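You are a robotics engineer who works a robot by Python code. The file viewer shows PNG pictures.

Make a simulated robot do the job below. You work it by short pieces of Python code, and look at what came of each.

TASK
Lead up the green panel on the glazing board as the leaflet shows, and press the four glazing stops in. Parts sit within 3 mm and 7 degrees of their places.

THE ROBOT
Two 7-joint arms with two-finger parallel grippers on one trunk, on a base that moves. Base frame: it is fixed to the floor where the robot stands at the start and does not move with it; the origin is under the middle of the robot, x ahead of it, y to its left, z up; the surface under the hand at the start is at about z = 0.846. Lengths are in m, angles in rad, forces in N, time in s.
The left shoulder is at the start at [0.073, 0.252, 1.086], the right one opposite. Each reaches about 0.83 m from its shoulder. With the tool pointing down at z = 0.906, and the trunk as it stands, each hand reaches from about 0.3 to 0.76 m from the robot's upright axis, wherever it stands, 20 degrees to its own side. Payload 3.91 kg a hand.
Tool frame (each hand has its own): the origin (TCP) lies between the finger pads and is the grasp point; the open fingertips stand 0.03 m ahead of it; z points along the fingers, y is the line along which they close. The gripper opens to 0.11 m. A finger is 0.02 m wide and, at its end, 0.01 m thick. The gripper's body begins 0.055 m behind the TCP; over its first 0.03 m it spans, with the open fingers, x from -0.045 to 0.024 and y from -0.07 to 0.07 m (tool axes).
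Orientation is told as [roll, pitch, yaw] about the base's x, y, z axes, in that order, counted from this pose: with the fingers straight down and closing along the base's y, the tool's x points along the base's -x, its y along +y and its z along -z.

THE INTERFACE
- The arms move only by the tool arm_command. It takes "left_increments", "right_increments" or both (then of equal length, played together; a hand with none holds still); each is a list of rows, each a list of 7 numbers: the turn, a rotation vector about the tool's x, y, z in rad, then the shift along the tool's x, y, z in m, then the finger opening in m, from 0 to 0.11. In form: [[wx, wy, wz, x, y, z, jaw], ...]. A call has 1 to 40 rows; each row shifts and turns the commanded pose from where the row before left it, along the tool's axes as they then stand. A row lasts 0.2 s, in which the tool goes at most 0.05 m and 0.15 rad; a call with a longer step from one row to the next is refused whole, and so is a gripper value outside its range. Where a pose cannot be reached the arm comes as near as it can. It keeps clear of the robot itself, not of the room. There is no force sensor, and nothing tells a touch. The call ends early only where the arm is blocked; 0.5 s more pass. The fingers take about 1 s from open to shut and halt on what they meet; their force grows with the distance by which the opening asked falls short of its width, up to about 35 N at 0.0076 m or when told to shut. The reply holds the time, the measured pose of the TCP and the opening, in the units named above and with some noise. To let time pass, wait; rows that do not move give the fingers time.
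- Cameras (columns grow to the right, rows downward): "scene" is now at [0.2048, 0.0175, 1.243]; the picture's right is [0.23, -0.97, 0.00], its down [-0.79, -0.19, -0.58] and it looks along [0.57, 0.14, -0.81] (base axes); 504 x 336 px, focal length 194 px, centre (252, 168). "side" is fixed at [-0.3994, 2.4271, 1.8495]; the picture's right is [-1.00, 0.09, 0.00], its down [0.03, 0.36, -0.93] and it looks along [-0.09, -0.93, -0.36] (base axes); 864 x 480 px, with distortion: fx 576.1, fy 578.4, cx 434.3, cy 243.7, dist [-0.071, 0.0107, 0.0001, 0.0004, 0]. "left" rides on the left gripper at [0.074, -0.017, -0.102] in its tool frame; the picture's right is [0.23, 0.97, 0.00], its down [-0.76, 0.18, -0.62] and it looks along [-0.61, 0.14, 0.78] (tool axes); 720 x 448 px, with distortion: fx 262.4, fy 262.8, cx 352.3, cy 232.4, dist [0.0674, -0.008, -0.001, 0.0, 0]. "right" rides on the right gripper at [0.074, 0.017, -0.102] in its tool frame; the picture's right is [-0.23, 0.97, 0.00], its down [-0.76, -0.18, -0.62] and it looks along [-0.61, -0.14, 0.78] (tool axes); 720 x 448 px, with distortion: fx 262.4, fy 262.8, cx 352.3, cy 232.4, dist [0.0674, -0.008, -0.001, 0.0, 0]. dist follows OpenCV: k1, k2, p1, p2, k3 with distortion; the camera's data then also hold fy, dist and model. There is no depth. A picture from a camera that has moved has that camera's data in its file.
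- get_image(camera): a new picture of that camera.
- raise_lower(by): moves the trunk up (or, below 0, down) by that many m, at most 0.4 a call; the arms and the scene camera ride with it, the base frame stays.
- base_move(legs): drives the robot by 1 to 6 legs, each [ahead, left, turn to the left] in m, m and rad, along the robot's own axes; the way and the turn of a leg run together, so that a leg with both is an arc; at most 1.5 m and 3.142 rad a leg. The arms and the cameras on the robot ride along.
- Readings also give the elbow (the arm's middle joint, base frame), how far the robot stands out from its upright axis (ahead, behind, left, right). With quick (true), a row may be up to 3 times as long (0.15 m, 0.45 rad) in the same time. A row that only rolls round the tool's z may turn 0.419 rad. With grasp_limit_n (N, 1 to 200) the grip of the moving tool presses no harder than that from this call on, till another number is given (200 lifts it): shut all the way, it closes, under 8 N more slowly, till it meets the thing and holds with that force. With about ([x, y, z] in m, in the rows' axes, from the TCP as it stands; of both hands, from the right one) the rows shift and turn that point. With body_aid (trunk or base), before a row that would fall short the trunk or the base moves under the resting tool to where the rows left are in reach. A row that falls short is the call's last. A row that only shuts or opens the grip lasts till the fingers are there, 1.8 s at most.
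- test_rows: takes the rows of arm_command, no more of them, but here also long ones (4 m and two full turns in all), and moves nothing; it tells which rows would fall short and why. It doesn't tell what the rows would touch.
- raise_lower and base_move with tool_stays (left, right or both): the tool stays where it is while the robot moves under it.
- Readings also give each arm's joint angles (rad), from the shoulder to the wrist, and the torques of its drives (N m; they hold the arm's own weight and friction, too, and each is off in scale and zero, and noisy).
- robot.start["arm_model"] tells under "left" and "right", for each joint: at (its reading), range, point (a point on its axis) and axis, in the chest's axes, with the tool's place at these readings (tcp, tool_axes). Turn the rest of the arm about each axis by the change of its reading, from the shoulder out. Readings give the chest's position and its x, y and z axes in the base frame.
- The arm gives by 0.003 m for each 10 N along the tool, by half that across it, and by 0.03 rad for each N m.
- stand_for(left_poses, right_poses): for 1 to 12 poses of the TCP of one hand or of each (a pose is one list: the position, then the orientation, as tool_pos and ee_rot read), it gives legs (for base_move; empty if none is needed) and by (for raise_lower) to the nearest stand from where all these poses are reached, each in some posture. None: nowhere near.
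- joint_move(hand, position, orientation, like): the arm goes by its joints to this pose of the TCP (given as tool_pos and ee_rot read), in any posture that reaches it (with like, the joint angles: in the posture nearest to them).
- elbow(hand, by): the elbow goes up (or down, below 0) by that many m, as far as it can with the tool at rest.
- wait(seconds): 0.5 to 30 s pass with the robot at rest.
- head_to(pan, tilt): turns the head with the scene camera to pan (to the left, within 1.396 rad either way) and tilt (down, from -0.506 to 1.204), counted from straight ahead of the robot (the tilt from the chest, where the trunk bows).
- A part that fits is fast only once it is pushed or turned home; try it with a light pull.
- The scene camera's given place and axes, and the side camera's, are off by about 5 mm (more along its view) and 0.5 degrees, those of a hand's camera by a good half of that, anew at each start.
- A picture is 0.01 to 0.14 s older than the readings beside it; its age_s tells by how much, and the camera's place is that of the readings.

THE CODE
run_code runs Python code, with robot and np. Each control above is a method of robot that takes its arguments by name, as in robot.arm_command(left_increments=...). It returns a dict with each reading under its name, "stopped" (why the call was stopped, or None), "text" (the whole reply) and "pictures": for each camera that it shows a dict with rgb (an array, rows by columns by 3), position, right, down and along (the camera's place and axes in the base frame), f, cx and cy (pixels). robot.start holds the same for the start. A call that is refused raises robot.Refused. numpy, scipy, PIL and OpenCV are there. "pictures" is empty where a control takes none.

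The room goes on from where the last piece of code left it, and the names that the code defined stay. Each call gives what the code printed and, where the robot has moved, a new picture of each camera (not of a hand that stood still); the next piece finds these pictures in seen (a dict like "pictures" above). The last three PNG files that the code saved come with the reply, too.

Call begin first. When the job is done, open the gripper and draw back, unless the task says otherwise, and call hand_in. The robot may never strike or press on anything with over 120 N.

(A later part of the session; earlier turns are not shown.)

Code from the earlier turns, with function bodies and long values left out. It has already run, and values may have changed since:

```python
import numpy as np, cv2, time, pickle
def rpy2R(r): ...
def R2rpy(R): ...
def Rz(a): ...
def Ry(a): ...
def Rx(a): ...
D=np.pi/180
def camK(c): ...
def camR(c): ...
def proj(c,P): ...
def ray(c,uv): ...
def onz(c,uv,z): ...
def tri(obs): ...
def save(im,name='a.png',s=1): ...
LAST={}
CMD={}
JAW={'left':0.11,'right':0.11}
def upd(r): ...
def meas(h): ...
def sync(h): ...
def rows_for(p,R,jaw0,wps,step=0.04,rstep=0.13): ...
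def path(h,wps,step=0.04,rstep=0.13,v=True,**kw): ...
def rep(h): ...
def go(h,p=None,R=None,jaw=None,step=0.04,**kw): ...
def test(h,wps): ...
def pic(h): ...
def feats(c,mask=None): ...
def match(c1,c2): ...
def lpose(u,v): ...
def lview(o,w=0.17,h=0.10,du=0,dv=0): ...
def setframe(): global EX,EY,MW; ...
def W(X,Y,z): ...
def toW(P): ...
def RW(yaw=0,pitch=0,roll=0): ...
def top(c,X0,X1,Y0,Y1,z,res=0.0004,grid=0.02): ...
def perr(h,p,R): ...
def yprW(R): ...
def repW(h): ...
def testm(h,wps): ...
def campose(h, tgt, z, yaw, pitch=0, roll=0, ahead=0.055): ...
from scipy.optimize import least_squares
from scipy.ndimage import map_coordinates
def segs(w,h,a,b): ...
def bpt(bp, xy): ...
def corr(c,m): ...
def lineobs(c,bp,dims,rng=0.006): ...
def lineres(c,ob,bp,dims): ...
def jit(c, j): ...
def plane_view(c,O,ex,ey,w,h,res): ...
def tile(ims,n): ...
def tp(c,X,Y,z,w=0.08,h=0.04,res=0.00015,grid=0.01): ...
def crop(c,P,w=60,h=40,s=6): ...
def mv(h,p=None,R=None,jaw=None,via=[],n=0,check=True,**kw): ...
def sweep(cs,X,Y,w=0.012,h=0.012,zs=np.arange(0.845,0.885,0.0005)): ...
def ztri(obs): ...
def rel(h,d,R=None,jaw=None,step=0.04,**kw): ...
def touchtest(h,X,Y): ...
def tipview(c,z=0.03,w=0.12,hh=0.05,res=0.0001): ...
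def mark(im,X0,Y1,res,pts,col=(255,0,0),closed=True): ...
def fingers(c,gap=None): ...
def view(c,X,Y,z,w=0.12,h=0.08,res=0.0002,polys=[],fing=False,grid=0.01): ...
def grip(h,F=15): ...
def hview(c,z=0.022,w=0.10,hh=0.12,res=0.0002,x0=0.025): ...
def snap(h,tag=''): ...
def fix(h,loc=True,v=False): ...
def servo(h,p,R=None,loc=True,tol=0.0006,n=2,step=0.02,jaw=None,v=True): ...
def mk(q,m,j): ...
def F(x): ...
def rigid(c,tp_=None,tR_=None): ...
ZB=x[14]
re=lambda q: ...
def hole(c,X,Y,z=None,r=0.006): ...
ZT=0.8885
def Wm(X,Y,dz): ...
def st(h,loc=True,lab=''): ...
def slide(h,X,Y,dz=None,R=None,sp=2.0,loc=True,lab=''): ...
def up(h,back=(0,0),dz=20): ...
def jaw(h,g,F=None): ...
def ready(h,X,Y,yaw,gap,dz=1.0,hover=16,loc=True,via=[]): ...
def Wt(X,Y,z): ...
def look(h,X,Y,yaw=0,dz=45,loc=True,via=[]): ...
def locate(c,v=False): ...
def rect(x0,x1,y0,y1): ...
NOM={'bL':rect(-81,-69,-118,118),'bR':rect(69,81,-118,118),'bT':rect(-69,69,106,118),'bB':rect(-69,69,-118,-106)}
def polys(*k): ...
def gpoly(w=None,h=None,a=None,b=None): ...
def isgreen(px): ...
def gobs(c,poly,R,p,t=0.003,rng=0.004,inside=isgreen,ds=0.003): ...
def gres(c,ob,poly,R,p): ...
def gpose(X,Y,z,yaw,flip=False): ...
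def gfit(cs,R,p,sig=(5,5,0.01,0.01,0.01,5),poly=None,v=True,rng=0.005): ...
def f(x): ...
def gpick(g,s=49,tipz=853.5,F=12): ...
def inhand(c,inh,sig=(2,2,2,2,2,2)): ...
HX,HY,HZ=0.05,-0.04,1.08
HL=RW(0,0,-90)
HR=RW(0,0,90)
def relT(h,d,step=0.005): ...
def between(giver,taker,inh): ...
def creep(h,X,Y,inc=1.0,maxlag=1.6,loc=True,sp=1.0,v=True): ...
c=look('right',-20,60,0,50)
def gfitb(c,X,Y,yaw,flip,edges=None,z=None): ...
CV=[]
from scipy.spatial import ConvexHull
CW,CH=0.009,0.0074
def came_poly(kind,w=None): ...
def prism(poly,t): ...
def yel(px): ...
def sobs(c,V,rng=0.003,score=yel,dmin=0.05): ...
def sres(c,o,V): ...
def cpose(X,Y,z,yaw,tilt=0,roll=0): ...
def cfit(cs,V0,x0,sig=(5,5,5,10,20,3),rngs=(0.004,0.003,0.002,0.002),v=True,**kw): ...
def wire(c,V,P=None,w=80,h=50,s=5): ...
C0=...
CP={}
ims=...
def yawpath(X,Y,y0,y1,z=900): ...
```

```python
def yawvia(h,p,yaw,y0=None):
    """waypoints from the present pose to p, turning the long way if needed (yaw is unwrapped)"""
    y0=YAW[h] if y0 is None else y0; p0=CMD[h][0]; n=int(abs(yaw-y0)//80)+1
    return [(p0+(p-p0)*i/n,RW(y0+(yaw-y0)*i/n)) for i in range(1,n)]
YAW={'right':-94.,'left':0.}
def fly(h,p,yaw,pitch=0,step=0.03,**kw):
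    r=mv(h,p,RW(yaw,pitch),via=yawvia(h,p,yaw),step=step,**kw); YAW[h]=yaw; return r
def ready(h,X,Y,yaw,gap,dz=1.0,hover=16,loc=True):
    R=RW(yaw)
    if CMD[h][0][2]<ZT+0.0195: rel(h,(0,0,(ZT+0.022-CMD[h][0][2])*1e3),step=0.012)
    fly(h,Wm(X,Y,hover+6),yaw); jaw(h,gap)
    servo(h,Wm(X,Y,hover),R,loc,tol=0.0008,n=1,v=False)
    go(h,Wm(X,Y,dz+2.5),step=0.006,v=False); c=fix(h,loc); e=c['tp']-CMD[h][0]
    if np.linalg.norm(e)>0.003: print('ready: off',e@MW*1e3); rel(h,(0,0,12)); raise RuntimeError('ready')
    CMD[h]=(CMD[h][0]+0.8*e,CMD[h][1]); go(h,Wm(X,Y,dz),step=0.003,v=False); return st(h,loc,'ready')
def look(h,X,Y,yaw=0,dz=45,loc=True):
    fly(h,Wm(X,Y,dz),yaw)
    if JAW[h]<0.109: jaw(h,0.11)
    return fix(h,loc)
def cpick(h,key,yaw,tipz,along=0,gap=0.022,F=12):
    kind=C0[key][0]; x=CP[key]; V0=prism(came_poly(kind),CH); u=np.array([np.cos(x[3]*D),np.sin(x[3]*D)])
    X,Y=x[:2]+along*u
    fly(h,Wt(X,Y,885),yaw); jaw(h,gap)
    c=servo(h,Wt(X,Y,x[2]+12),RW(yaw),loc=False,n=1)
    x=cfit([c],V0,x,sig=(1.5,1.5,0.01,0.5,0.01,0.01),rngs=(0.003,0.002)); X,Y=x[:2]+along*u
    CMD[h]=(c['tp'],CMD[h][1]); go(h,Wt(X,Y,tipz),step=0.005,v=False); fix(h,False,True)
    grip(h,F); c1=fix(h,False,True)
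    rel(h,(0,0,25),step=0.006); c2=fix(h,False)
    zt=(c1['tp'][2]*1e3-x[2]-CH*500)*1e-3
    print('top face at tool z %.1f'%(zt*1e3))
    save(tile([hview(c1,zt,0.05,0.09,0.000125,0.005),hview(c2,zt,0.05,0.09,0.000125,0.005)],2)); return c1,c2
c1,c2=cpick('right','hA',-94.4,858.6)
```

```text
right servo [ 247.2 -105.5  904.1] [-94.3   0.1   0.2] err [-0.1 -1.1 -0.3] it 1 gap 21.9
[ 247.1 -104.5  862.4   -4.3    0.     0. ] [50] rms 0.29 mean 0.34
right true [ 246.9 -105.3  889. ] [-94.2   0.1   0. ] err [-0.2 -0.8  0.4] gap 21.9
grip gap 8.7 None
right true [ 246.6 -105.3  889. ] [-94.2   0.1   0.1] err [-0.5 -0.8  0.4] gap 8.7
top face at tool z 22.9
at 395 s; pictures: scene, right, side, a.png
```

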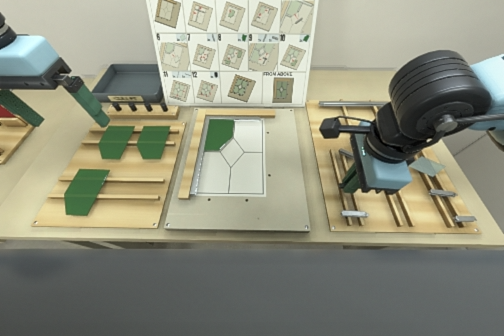

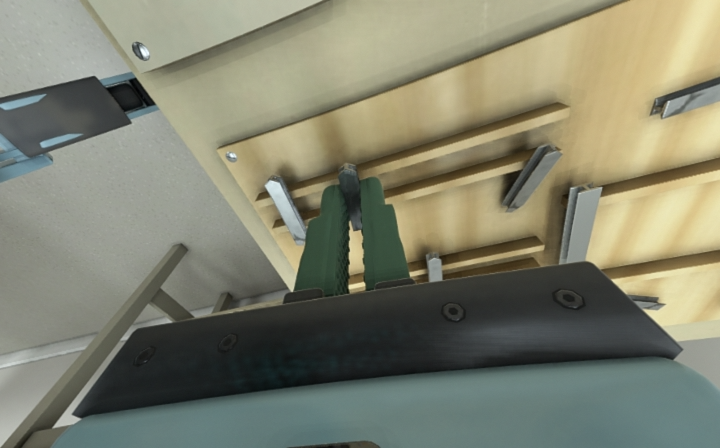

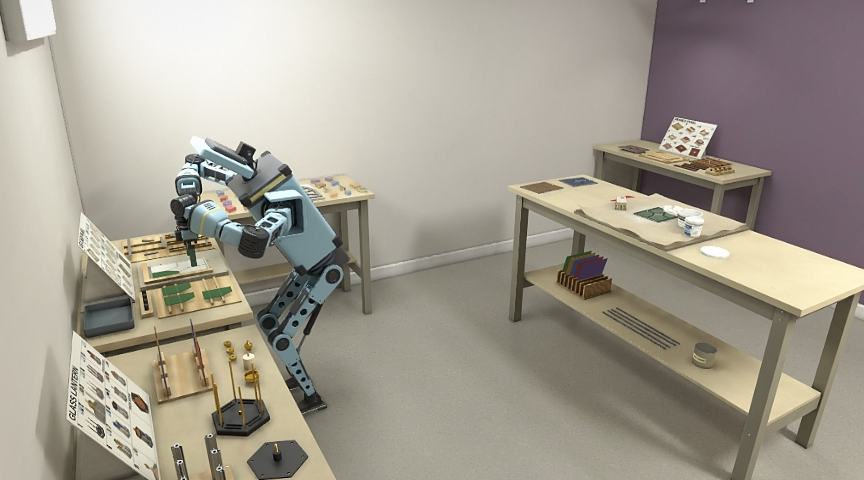

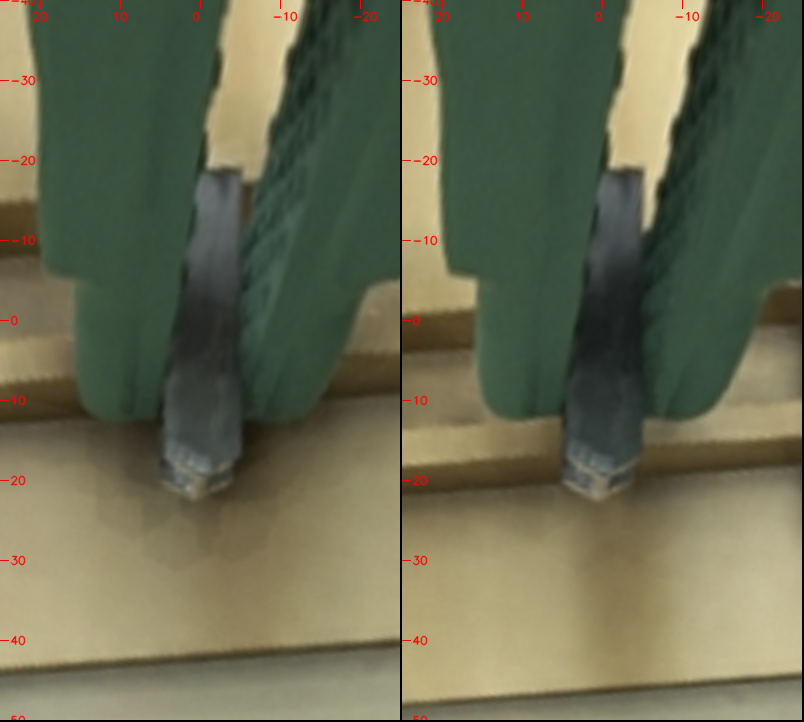

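```python
def place(h,X,Y,yaw,dz0=0.0,open_=0.016,pre=(0,0),loc=True):
    fly(h,Wm(X+pre[0],Y+pre[1],20),yaw,step=0.025)
    servo(h,Wm(X+pre[0],Y+pre[1],12),RW(yaw),loc,n=1,v=False)
    go(h,Wm(X+pre[0],Y+pre[1],dz0+2.2),step=0.004,v=False); c=fix(h,loc); e=c['tp']-CMD[h][0]
    if np.linalg.norm(e)>0.0025: print('place: off',e@MW*1e3); rel(h,(0,0,12)); raise RuntimeError('place')
    for i in range(3):
        CMD[h]=(CMD[h][0]+(0.9 if i==0 else 0.6)*e,CMD[h][1]); go(h,Wm(X,Y,dz0+1.2),step=0.002,v=False); c=fix(h,loc); e=c['tp']-CMD[h][0]
        if np.linalg.norm(e[:2])<0.0005: break
    go(h,Wm(X,Y,dz0-0.3),step=0.002,v=False); c=st(h,loc,'place')
    jaw(h,open_); c=fix(h,loc); up(h,dz=22); return c
fly('right',Wm(150,-80,45),-94.4)
fly('right',Wm(0,-40,45),-270)
c=place('right',-49.3,-22,-270,pre=(1.5,0))
c=look('right',-30,0,-180,45)
def cnom(kind,X,Y,yaw,flip=False):
    p=came_poly(kind)*[1,-1 if flip else 1]; return (p@Rz(yaw*D)[:2,:2].T)*1e3+[X,Y]
A=np.degrees(np.arctan2(46,30))
NOM.update(hL=cnom('h',-49.5,0,180),hR=cnom('h',49.5,0,0),vT=cnom('v',0,76,90),vB=cnom('v',0,-76,-90),dTR=cnom('d',15,23,180-A),dBL=cnom('d',-15,-23,-A),dTL=cnom('d',-15,23,A,True),dBR=cnom('d',15,-23,A-180,True))
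save(view(c,-0.045,-0.01,ZB+0.0074,0.09,0.06,0.000125,polys('hL','bL')))
```

```text
place right tip (-49.9 -22.2 0.7) lag (-0.6 -0.2 1.0) ypr [90.  -0.  -0.2] gap 8.7
at 412 s; pictures: scene, right, side, a.png
```

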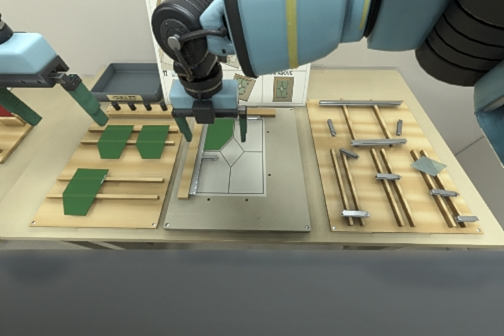

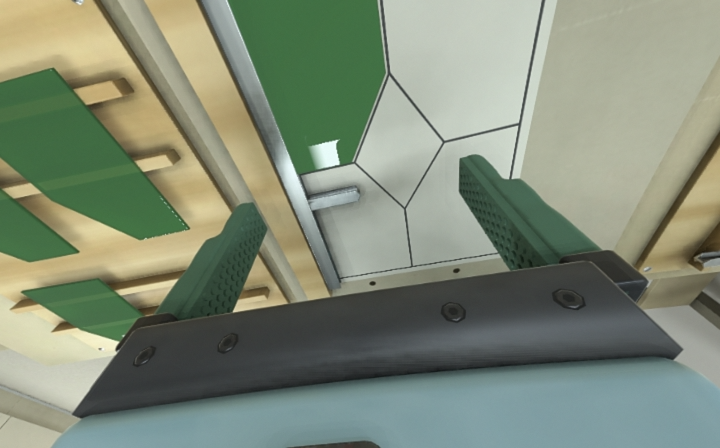

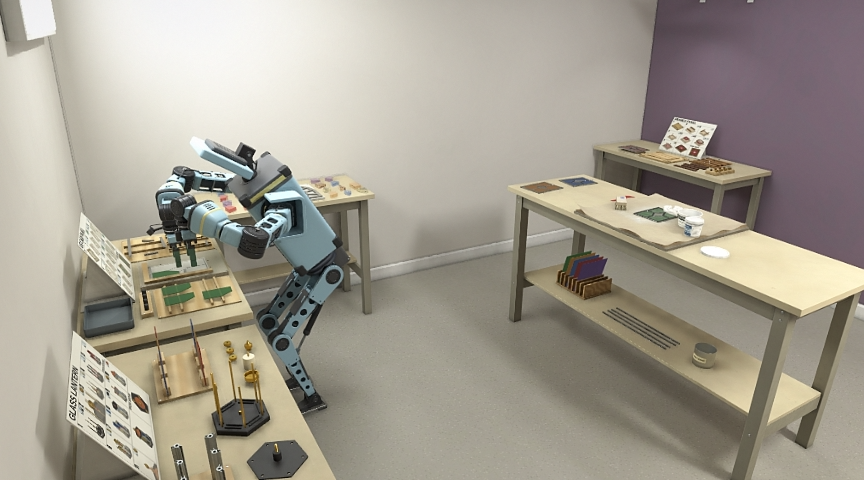

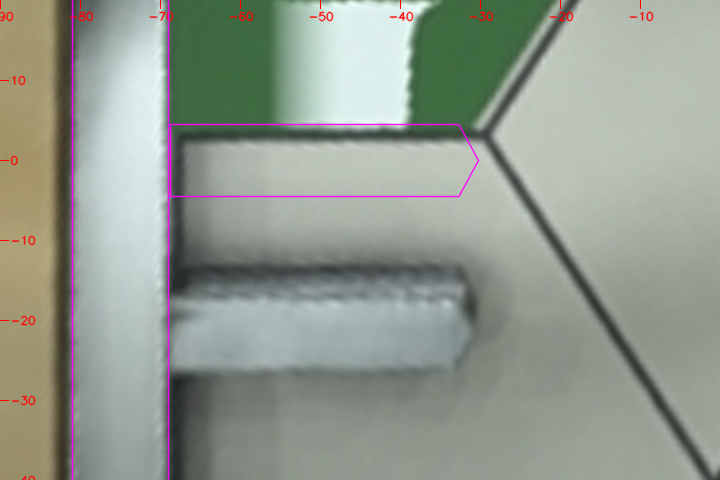

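```python
def pushto(h,X,Y,free=5.0,over=0.3,maxlag=1.8,loc=True,extra=2.0):
    """slide straight to (X,Y): freely until `free` mm before it, then by steps, judged by the true tip position"""
    p0=toW(CMD[h][0])[:2]*1e3; T=np.array([X,Y],float); d=T-p0; L=np.linalg.norm(d); u=d/L; z=CMD[h][0][2]; log=[]
    def to(q,sp):
        p=Wm(q[0],q[1],0); p[2]=z; go(h,p,step=sp*1e-3,v=False); c=fix(h,loc); t=toW(c['tp'])*1e3; return c,t,(q-t[:2])@u
    q=T-u*min(free,L); c,t,lag0=to(q,1.5); log.append('(%.1f,%.1f,%.1f) lag0 %.1f'%(t[0],t[1],t[2]-ZT*1e3,lag0))
    if lag0>2.5: log.append('RESIST early')
    else:
        lag0=min(lag0,0.8)
        for i in range(30):
            rem=(T-t[:2])@u+over
            if rem<0.25: break
            q=q+u*min(1.0,max(0.5,rem)); c,t,lag=to(q,1.0); log.append('%.1f/%.1f'%((T-t[:2])@u,lag-lag0))
            if lag-lag0>maxlag: log.append('RESIST'); break
    print('push',' '.join(log),'end (%.1f,%.1f,%.1f)'%(t[0],t[1],t[2]-ZT*1e3)); return c,u
ready('right',-49,-42,-180,0.008,dz=0.8)
c,u=pushto('right',-49,-14.6,free=6)
up('right',-4*u,22)
c2=look('right',-40,-30,-180,40)
save(tile([view(c,-0.045,-0.0,ZB+0.0074,0.09,0.06,0.000125,polys('hL','bL')),view(c2,-0.045,-0.0,ZB+0.0074,0.09,0.06,0.000125,polys('hL','bL'))],2))
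```

```text
jaw not there 0.01
Traceback (most recent call last):
  File "code56", line 17, in <module>
    ready('right',-49,-42,-180,0.008,dz=0.8)
    ~~~~~^^^^^^^^^^^^^^^^^^^^^^^^^^^^^^^^^^^
  File "code54", line 12, in ready
    fly(h,Wm(X,Y,hover+6),yaw); jaw(h,gap)
                                ~~~^^^^^^^
  File "code37", line 9, in jaw
    print('jaw not there',LAST[h+'_finger_gap']); raise RuntimeError('jaw')
                                                  ^^^^^^^^^^^^^^^^^^^^^^^^^
RuntimeError: jaw
at 421 s; pictures: scene, right, side
```

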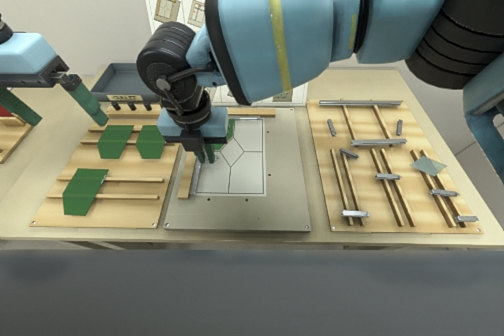

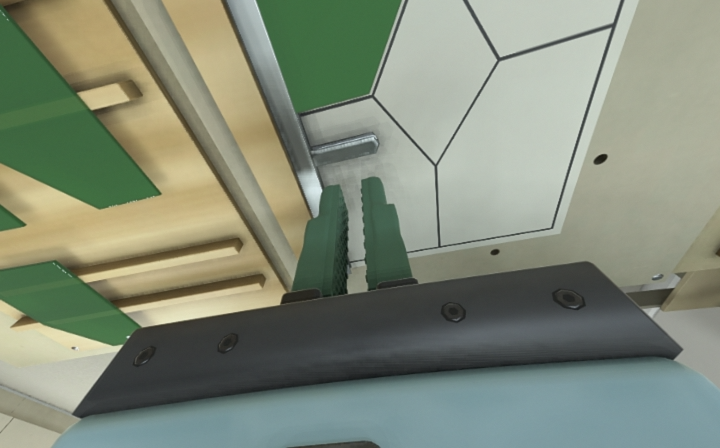

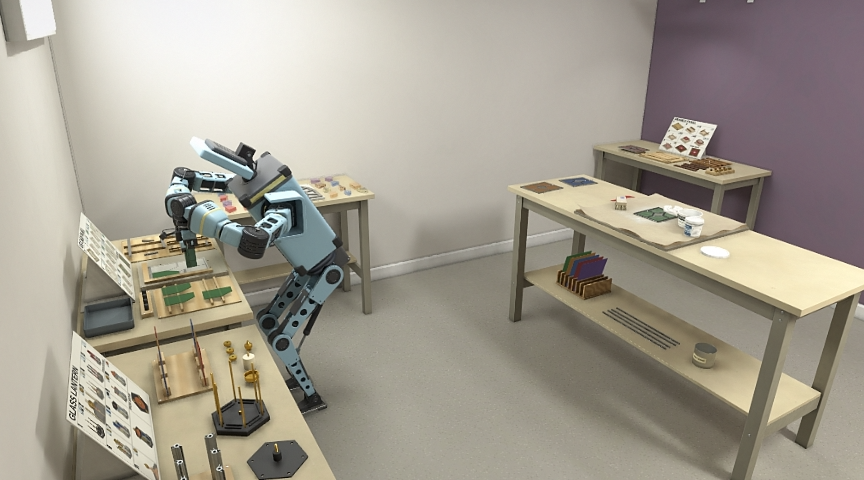

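```python
def jaw(h,g,F=None):
    kw={} if F is None else {'grasp_limit_n':F}
    if abs(LAST[h+'_finger_gap']-g)<0.0025 and abs(JAW[h]-g)<1e-6: return
    for i in range(4):
        r=upd(robot.arm_command(**{h+'_increments':[[0,0,0,0,0,0,float(g)]]},**kw)); JAW[h]=float(g)
        if abs(LAST[h+'_finger_gap']-g)<0.0025: return
    print('jaw not there',LAST[h+'_finger_gap']); raise RuntimeError('jaw')
ready('right',-49,-42,-180,0.008,dz=0.8)
c,u=pushto('right',-49,-14.6,free=6)
up('right',-4*u,22)
c2=look('right',-40,-30,-180,40)
save(tile([view(c,-0.045,-0.0,ZB+0.0074,0.09,0.06,0.000125,polys('hL','bL')),view(c2,-0.045,-0.0,ZB+0.0074,0.09,0.06,0.000125,polys('hL','bL'))],2))
```

```text
ready right tip (-49.5 -42.7 0.6) lag (-0.5 -0.7 -0.2) ypr [-180.    -0.    -0.2] gap 10.4
push (-49.1,-21.2,-0.2) lag0 0.6 5.8/0.2 4.8/0.2 3.8/0.2 2.7/0.1 1.7/0.2 0.6/0.0 -0.3/0.0 end (-49.1,-14.3,-0.2)
at 436 s; pictures: scene, right, side, a.png
```

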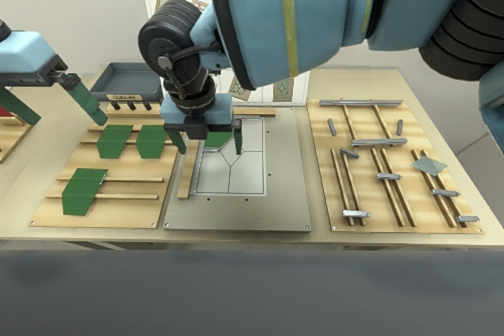

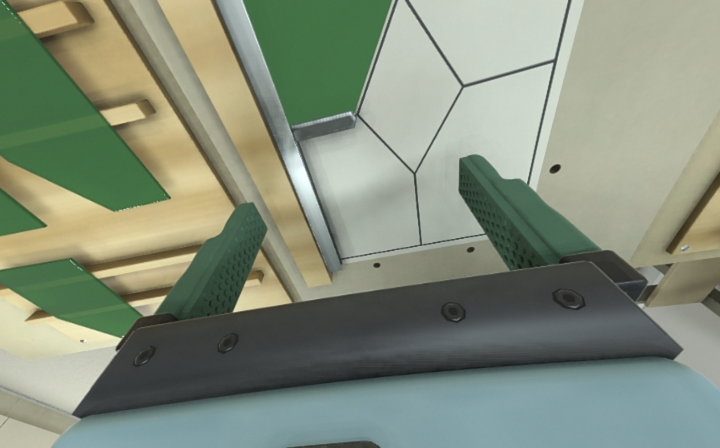

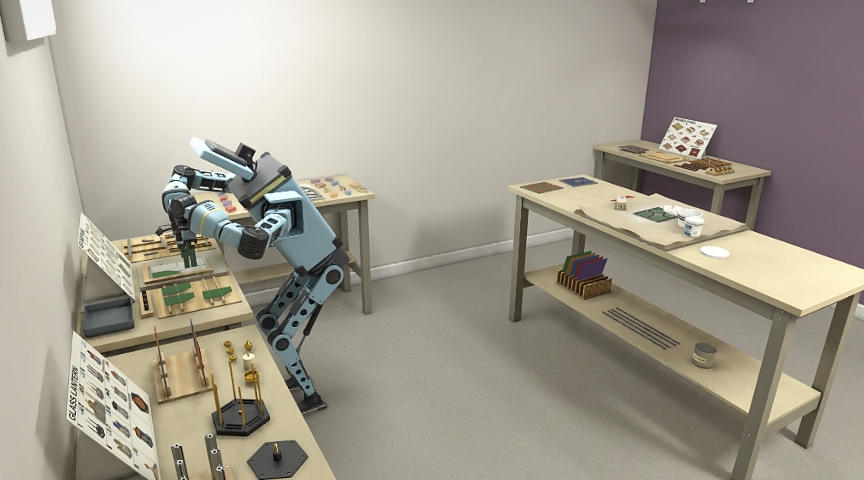

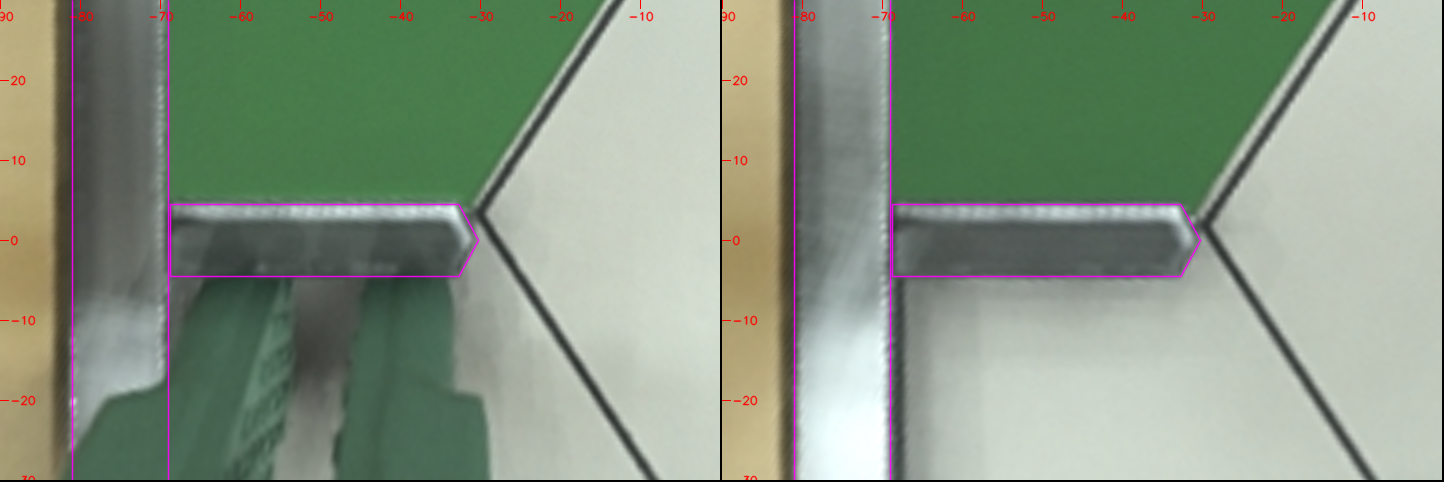

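```python
fly('right',Wt(200,20,910),-90)
c1,c2=cpick('right','vB',-24.4,845.2)
```

```text
right servo [447.7  95.8 891.2] [-24.7   0.   -0. ] err [-1.6  0.5  0.6] it 1 gap 21.8
[447.9  97.7 848.6  65.5   0.    0. ] [72] rms 0.18 mean 0.22
right true [450.1  97.6 875.8] [-24.7  -0.   -0.1] err [ 2.2 -0.1  0.6] gap 21.8
grip gap 9.1 None
right true [449.4  98.2 875.5] [-24.4  -0.1   0. ] err [1.5 0.5 0.3] gap 9.1
top face at tool z 23.2
at 453 s; pictures: scene, right, side, a.png
```

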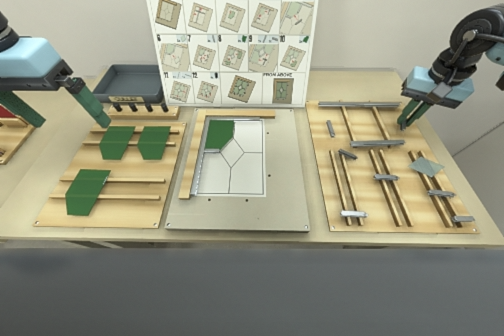

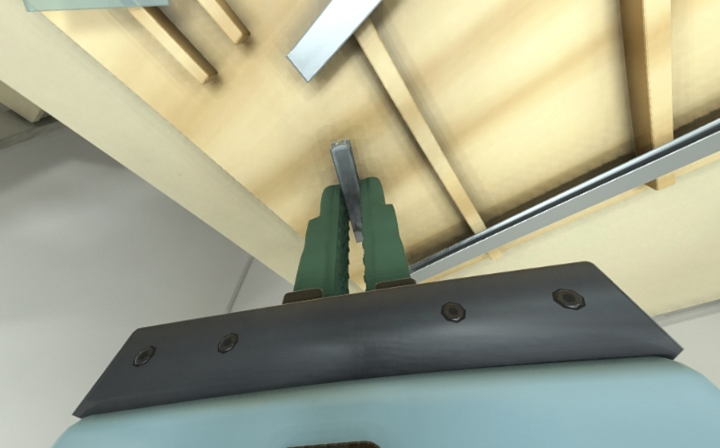

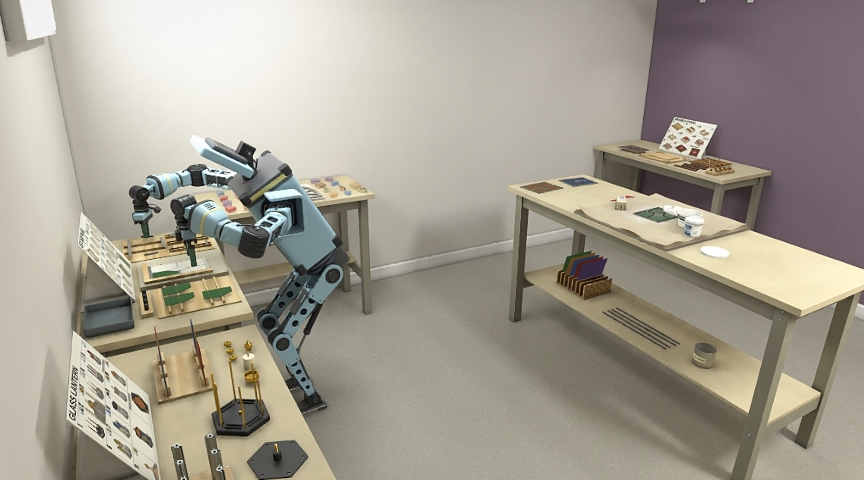

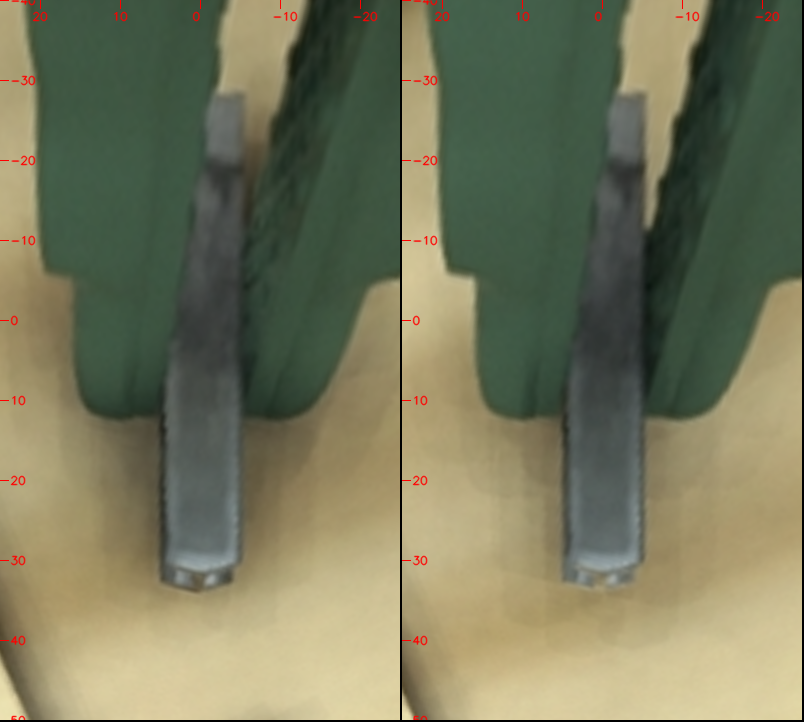

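```python
rel('right',(0,0,30),step=0.015)
fly('right',Wm(200,50,45),0)
c=place('right',22,77.6,0,pre=(0,-1.8))
c2=look('right',20,80,-90,40)
save(tile([view(c,0.01,0.076,ZB+0.0074,0.06,0.09,0.000125,polys('vT','bT')),view(c2,0.01,0.076,ZB+0.0074,0.06,0.09,0.000125,polys('vT','bT'))],2))
```

```text
place right tip (22.3 77.6 0.2) lag (0.3 0.0 0.5) ypr [ 0.1 -0.2 -0. ] gap 9.1
at 468 s; pictures: scene, right, side, a.png
```

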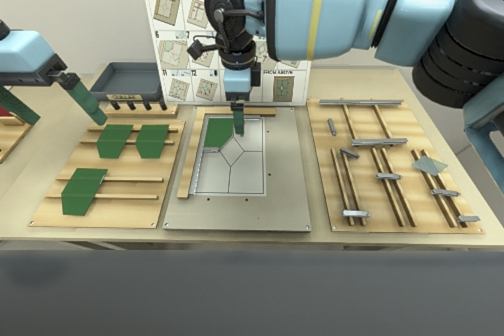

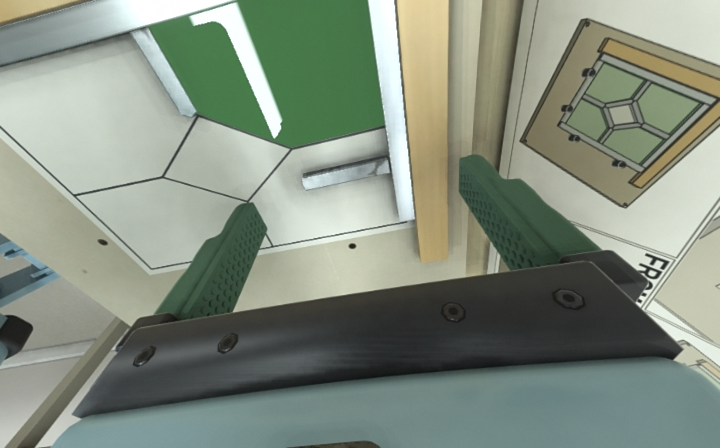

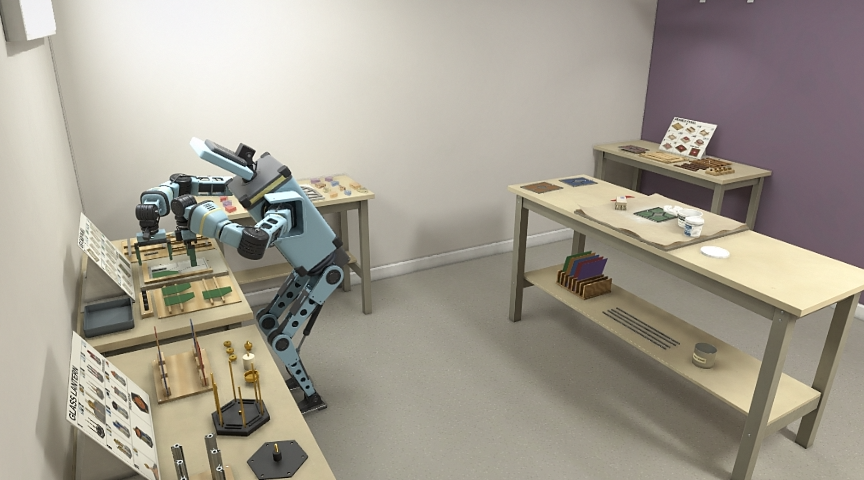

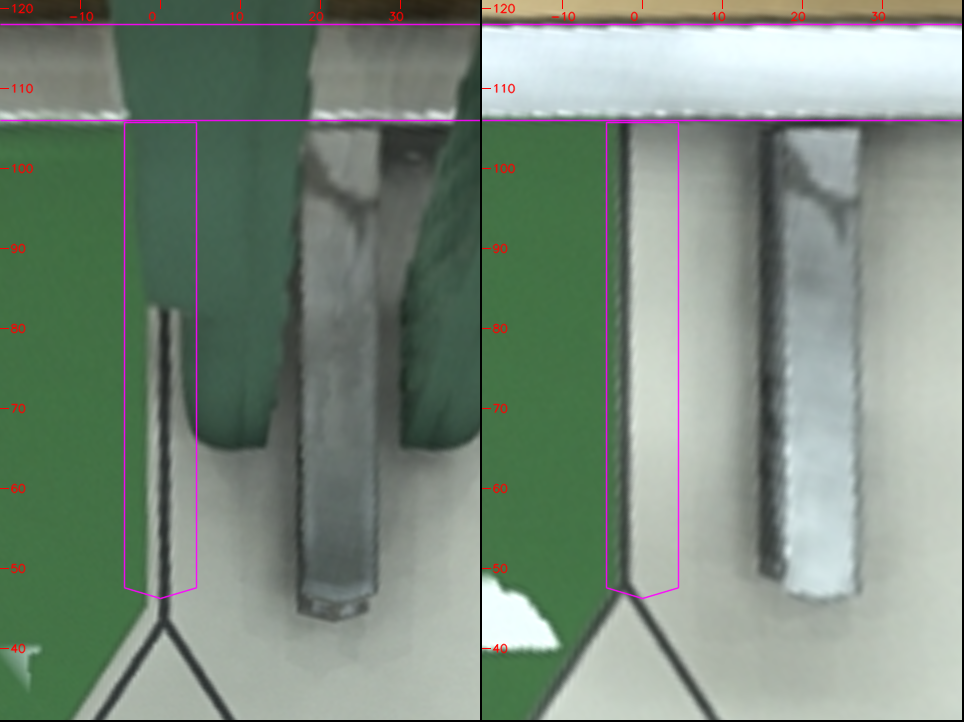

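```python
ready('right',43,75,-90,0.026,dz=1.0)
c,u=pushto('right',14.6,76.0,free=6)
up('right',-4*u,22)
c2=look('right',25,60,-90,45)
save(view(c2,-0.02,0.055,ZB+0.0074,0.13,0.14,0.00016,polys('vT','bT','hL','bL')))
```

```text
ready right tip (42.2 74.7 0.8) lag (-0.8 -0.3 -0.2) ypr [-89.9   0.    0.1] gap 26.0
push (19.9,75.4,0.8) lag0 -0.7 4.4/0.1 3.5/0.2 2.3/0.0 1.4/0.1 0.2/-0.1 0.2/0.4 -0.9/-0.2 end (13.7,76.3,0.8)
at 487 s; pictures: scene, right, side, a.png
```

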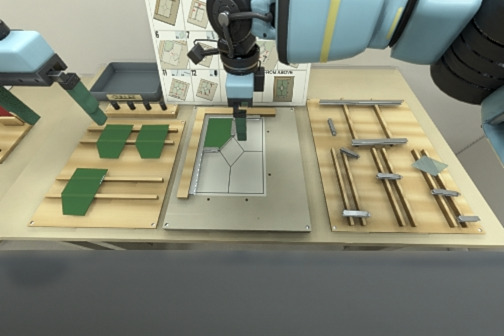

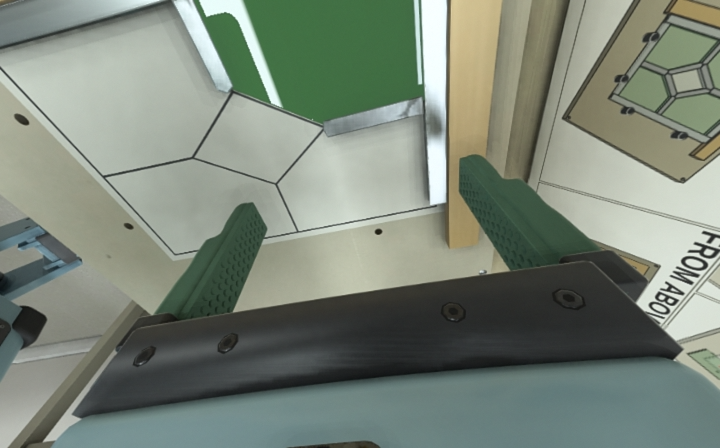

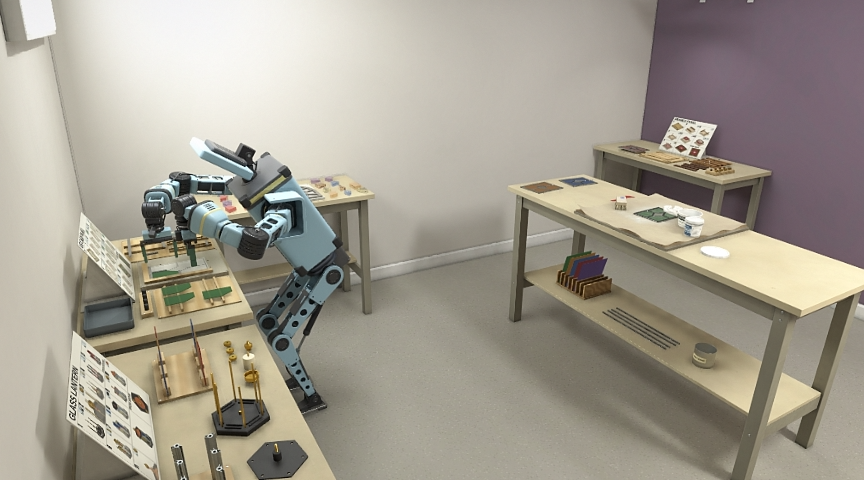

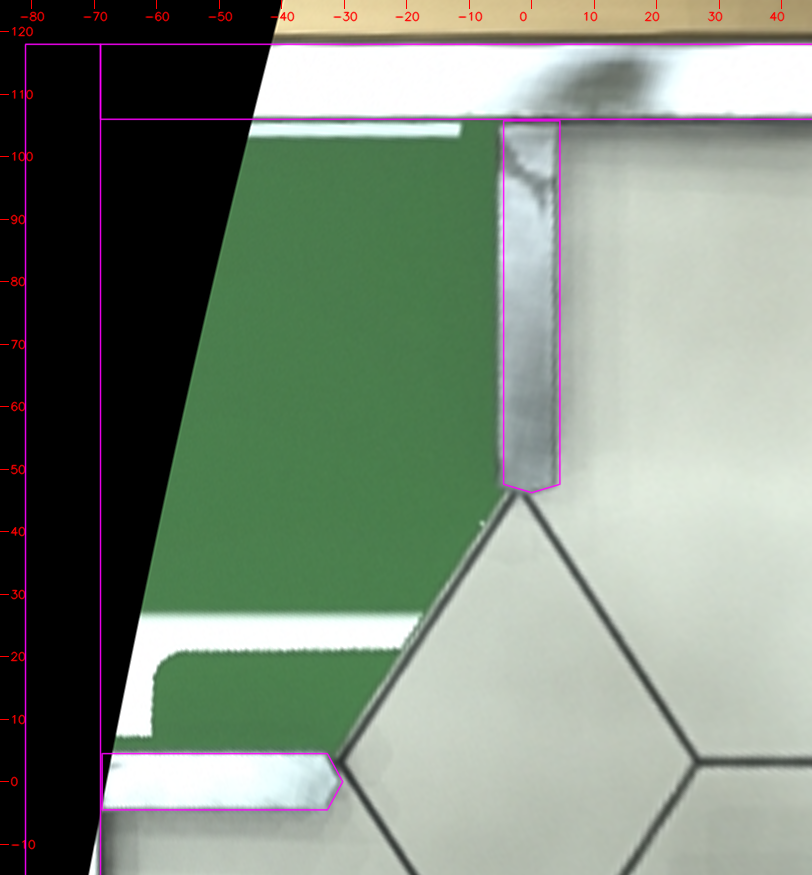

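```python
fly('right',Wt(300,-40,910),-90)
c1,c2=cpick('right','d2',-93.1,858.4,along=-14.5)
```

```text
right servo [340.9 -65.5 904.4] [-93.3  -0.4  -0.1] err [ 1.5  0.3 -0.1] it 1 gap 22.2
[354.7 -66.3 862.6  -3.    0.   -0. ] [62] rms 0.23 mean 0.42
right true [340.6 -65.8 888. ] [-93.2   0.1  -0.1] err [ 0.4 -0.3 -0.4] gap 22.2
grip gap 9.0 None
right true [340.6 -65.4 887.9] [-93.1   0.1  -0.1] err [ 0.4  0.2 -0.5] gap 9.0
top face at tool z 21.7
at 502 s; pictures: scene, right, side, a.png
```

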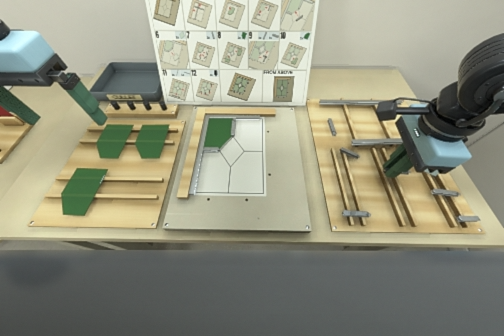

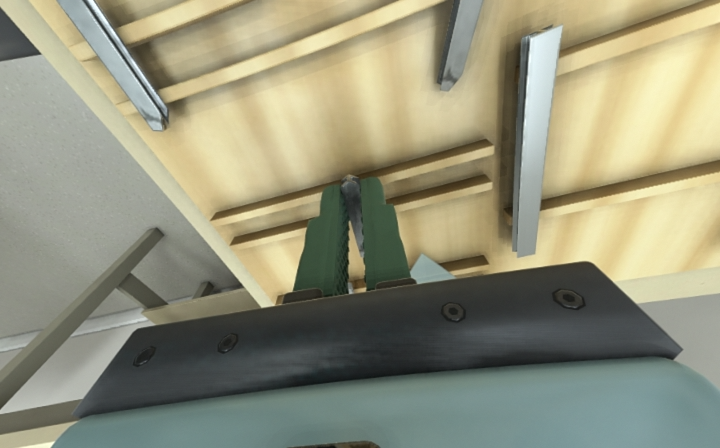

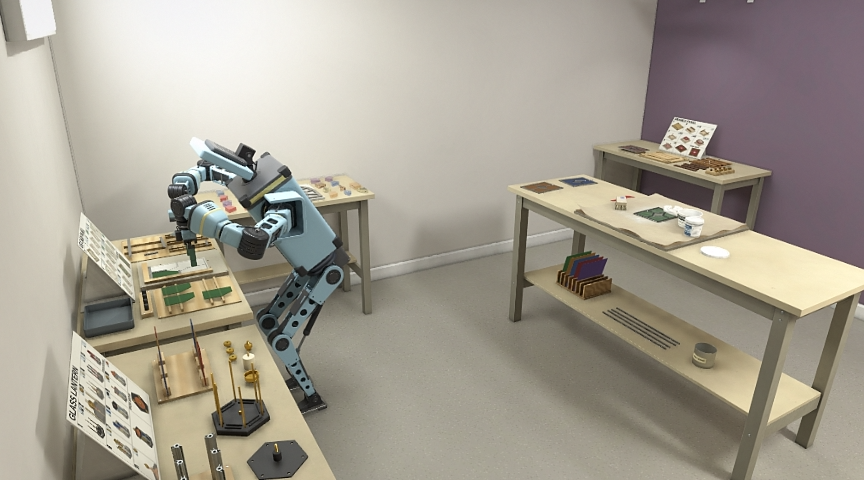

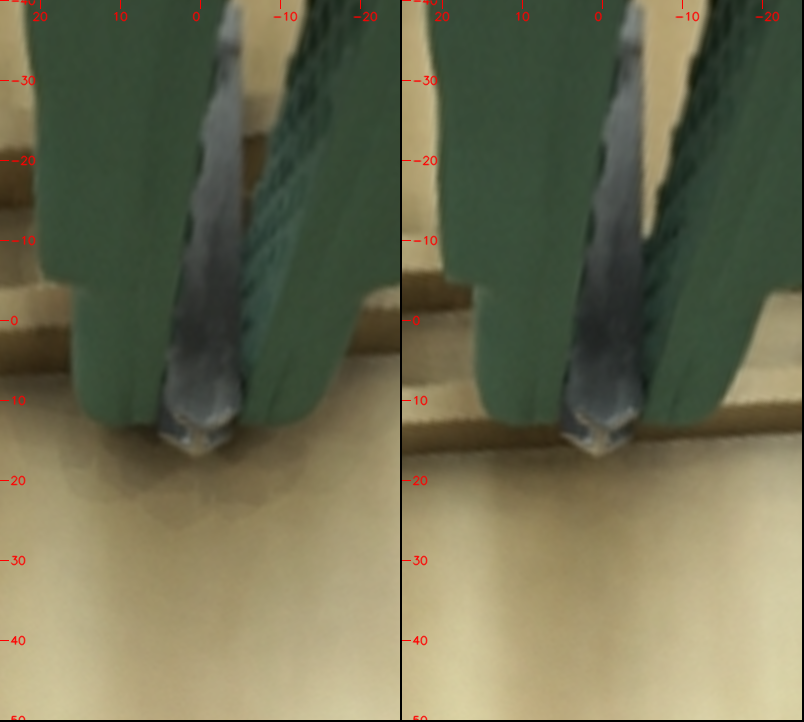

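```python
VD=prism(came_poly('d'),CH)
def to_handover_right(dx):
    fly('right',W(0.26,-0.04,0.98),0)
    mv('right',W(HX+dx,HY,HZ),HR,via=[(W(0.20,HY,1.05),RW(0,0,45)),(W(0.14,HY,HZ),HR)],step=0.025,rstep=0.1)
to_handover_right(0.0263)
jaw('left',0.022)
mv('left',W(HX-0.0258-0.02,HY+0.026,HZ),HL,via=[(W(-0.16,HY+0.026,1.06),RW(0,0,-45)),(W(-0.07,HY+0.026,HZ),HL)],step=0.025)
inr=(np.diag([-1.,1,-1]),np.array([-0.0136,0,0.0263]))
o,a,b=between('right','left',inr)
Rg,pg=a['tR']@inr[0],a['tp']+a['tR']@inr[1]; V=VD@Rg.T+pg
save(tile([wire(a,V,w=70,h=60,s=8),wire(b,V,w=70,h=60,s=8)],2))
```

```text
in taker [11.6 -2.6 45.8] [ 0.004 -0.002  1.   ] [ 0.002 -1.    -0.002]
at 520 s; pictures: scene, right, left, side, a.png
```

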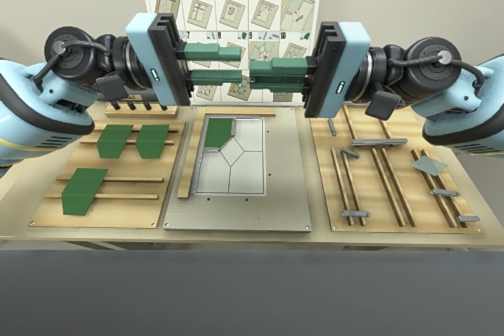

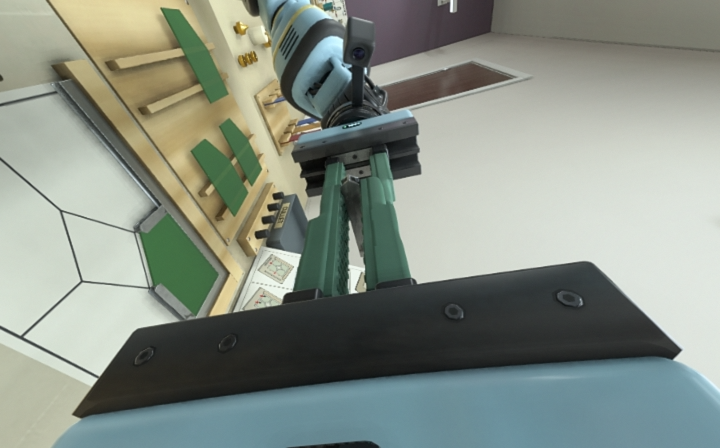

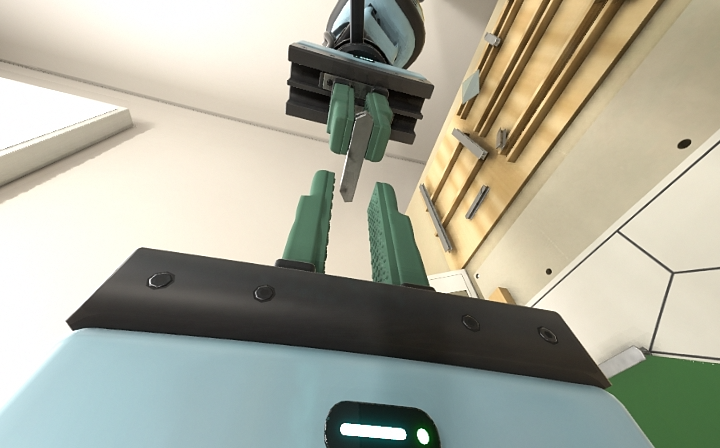

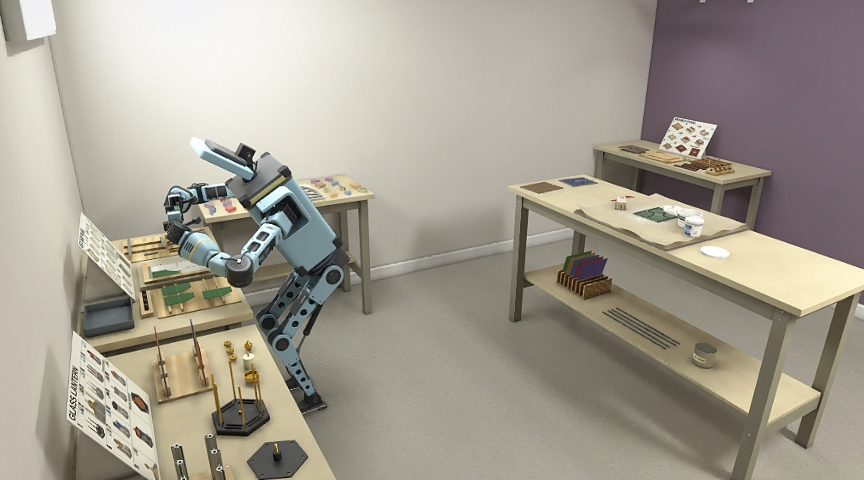

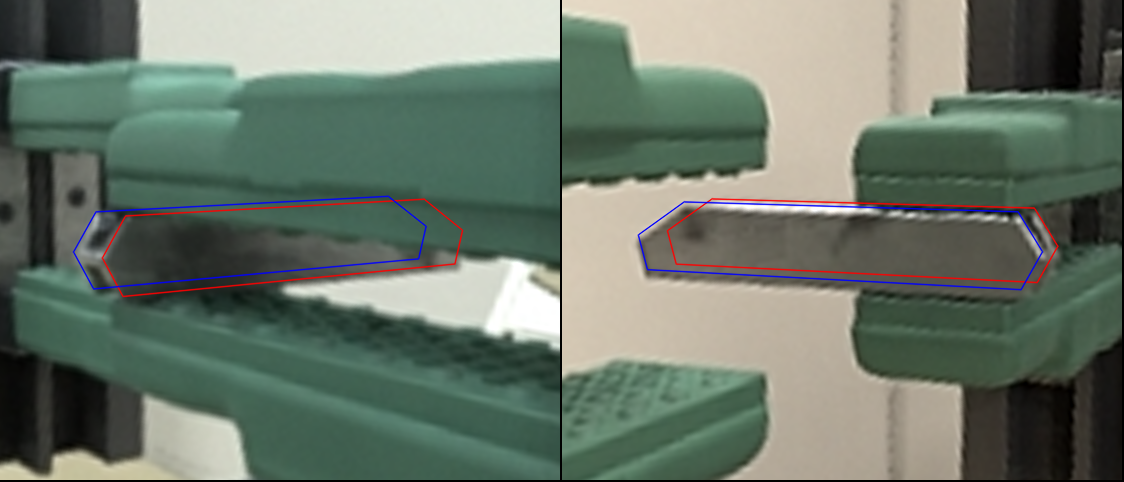

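```python
relT('left',(-0.8,-2.1,11)); o,a,b=between('right','left',inr)
d=o[1]*1e3-[12.4,-0.4,25.5]; d[:2]*=0.6
relT('left',d,0.003); o,a,b=between('right','left',inr)
V=VD@(a['tR']@inr[0]).T+a['tp']+a['tR']@inr[1]; im1=wire(b,V,w=70,h=60,s=8)
assert abs(o[1][1])<0.002 and 0.0238<o[1][2]<0.027
grip('left',12); print(LAST['right_finger_gap'])
assert 0.008<LAST['left_finger_gap']<0.0098
o,a,b=between('right','left',inr)
jaw('right',0.022); relT('right',(0,0,-20),0.006); print(LAST['left_finger_gap'])
b=fix('left',False); a=fix('right',False); V=VD@(b['tR']@o[0]).T+b['tp']+b['tR']@o[1]
save(tile([im1,wire(b,V,w=70,h=60,s=8),wire(a,V,w=70,h=60,s=8)],3))
```

```text
in taker [13.3  0.5 35.2] [ 0.005 -0.002  1.   ] [ 0.001 -1.    -0.002]
in taker [12.4 -0.5 24.2] [ 0.004 -0.002  1.   ] [ 0.003 -1.    -0.002]
grip gap 9.1 None
0.009
in taker [12.4  0.3 24.1] [ 0.004 -0.001  1.   ] [ 0.    -1.    -0.001]
0.0091
at 526 s; pictures: scene, right, left, side, a.png
```

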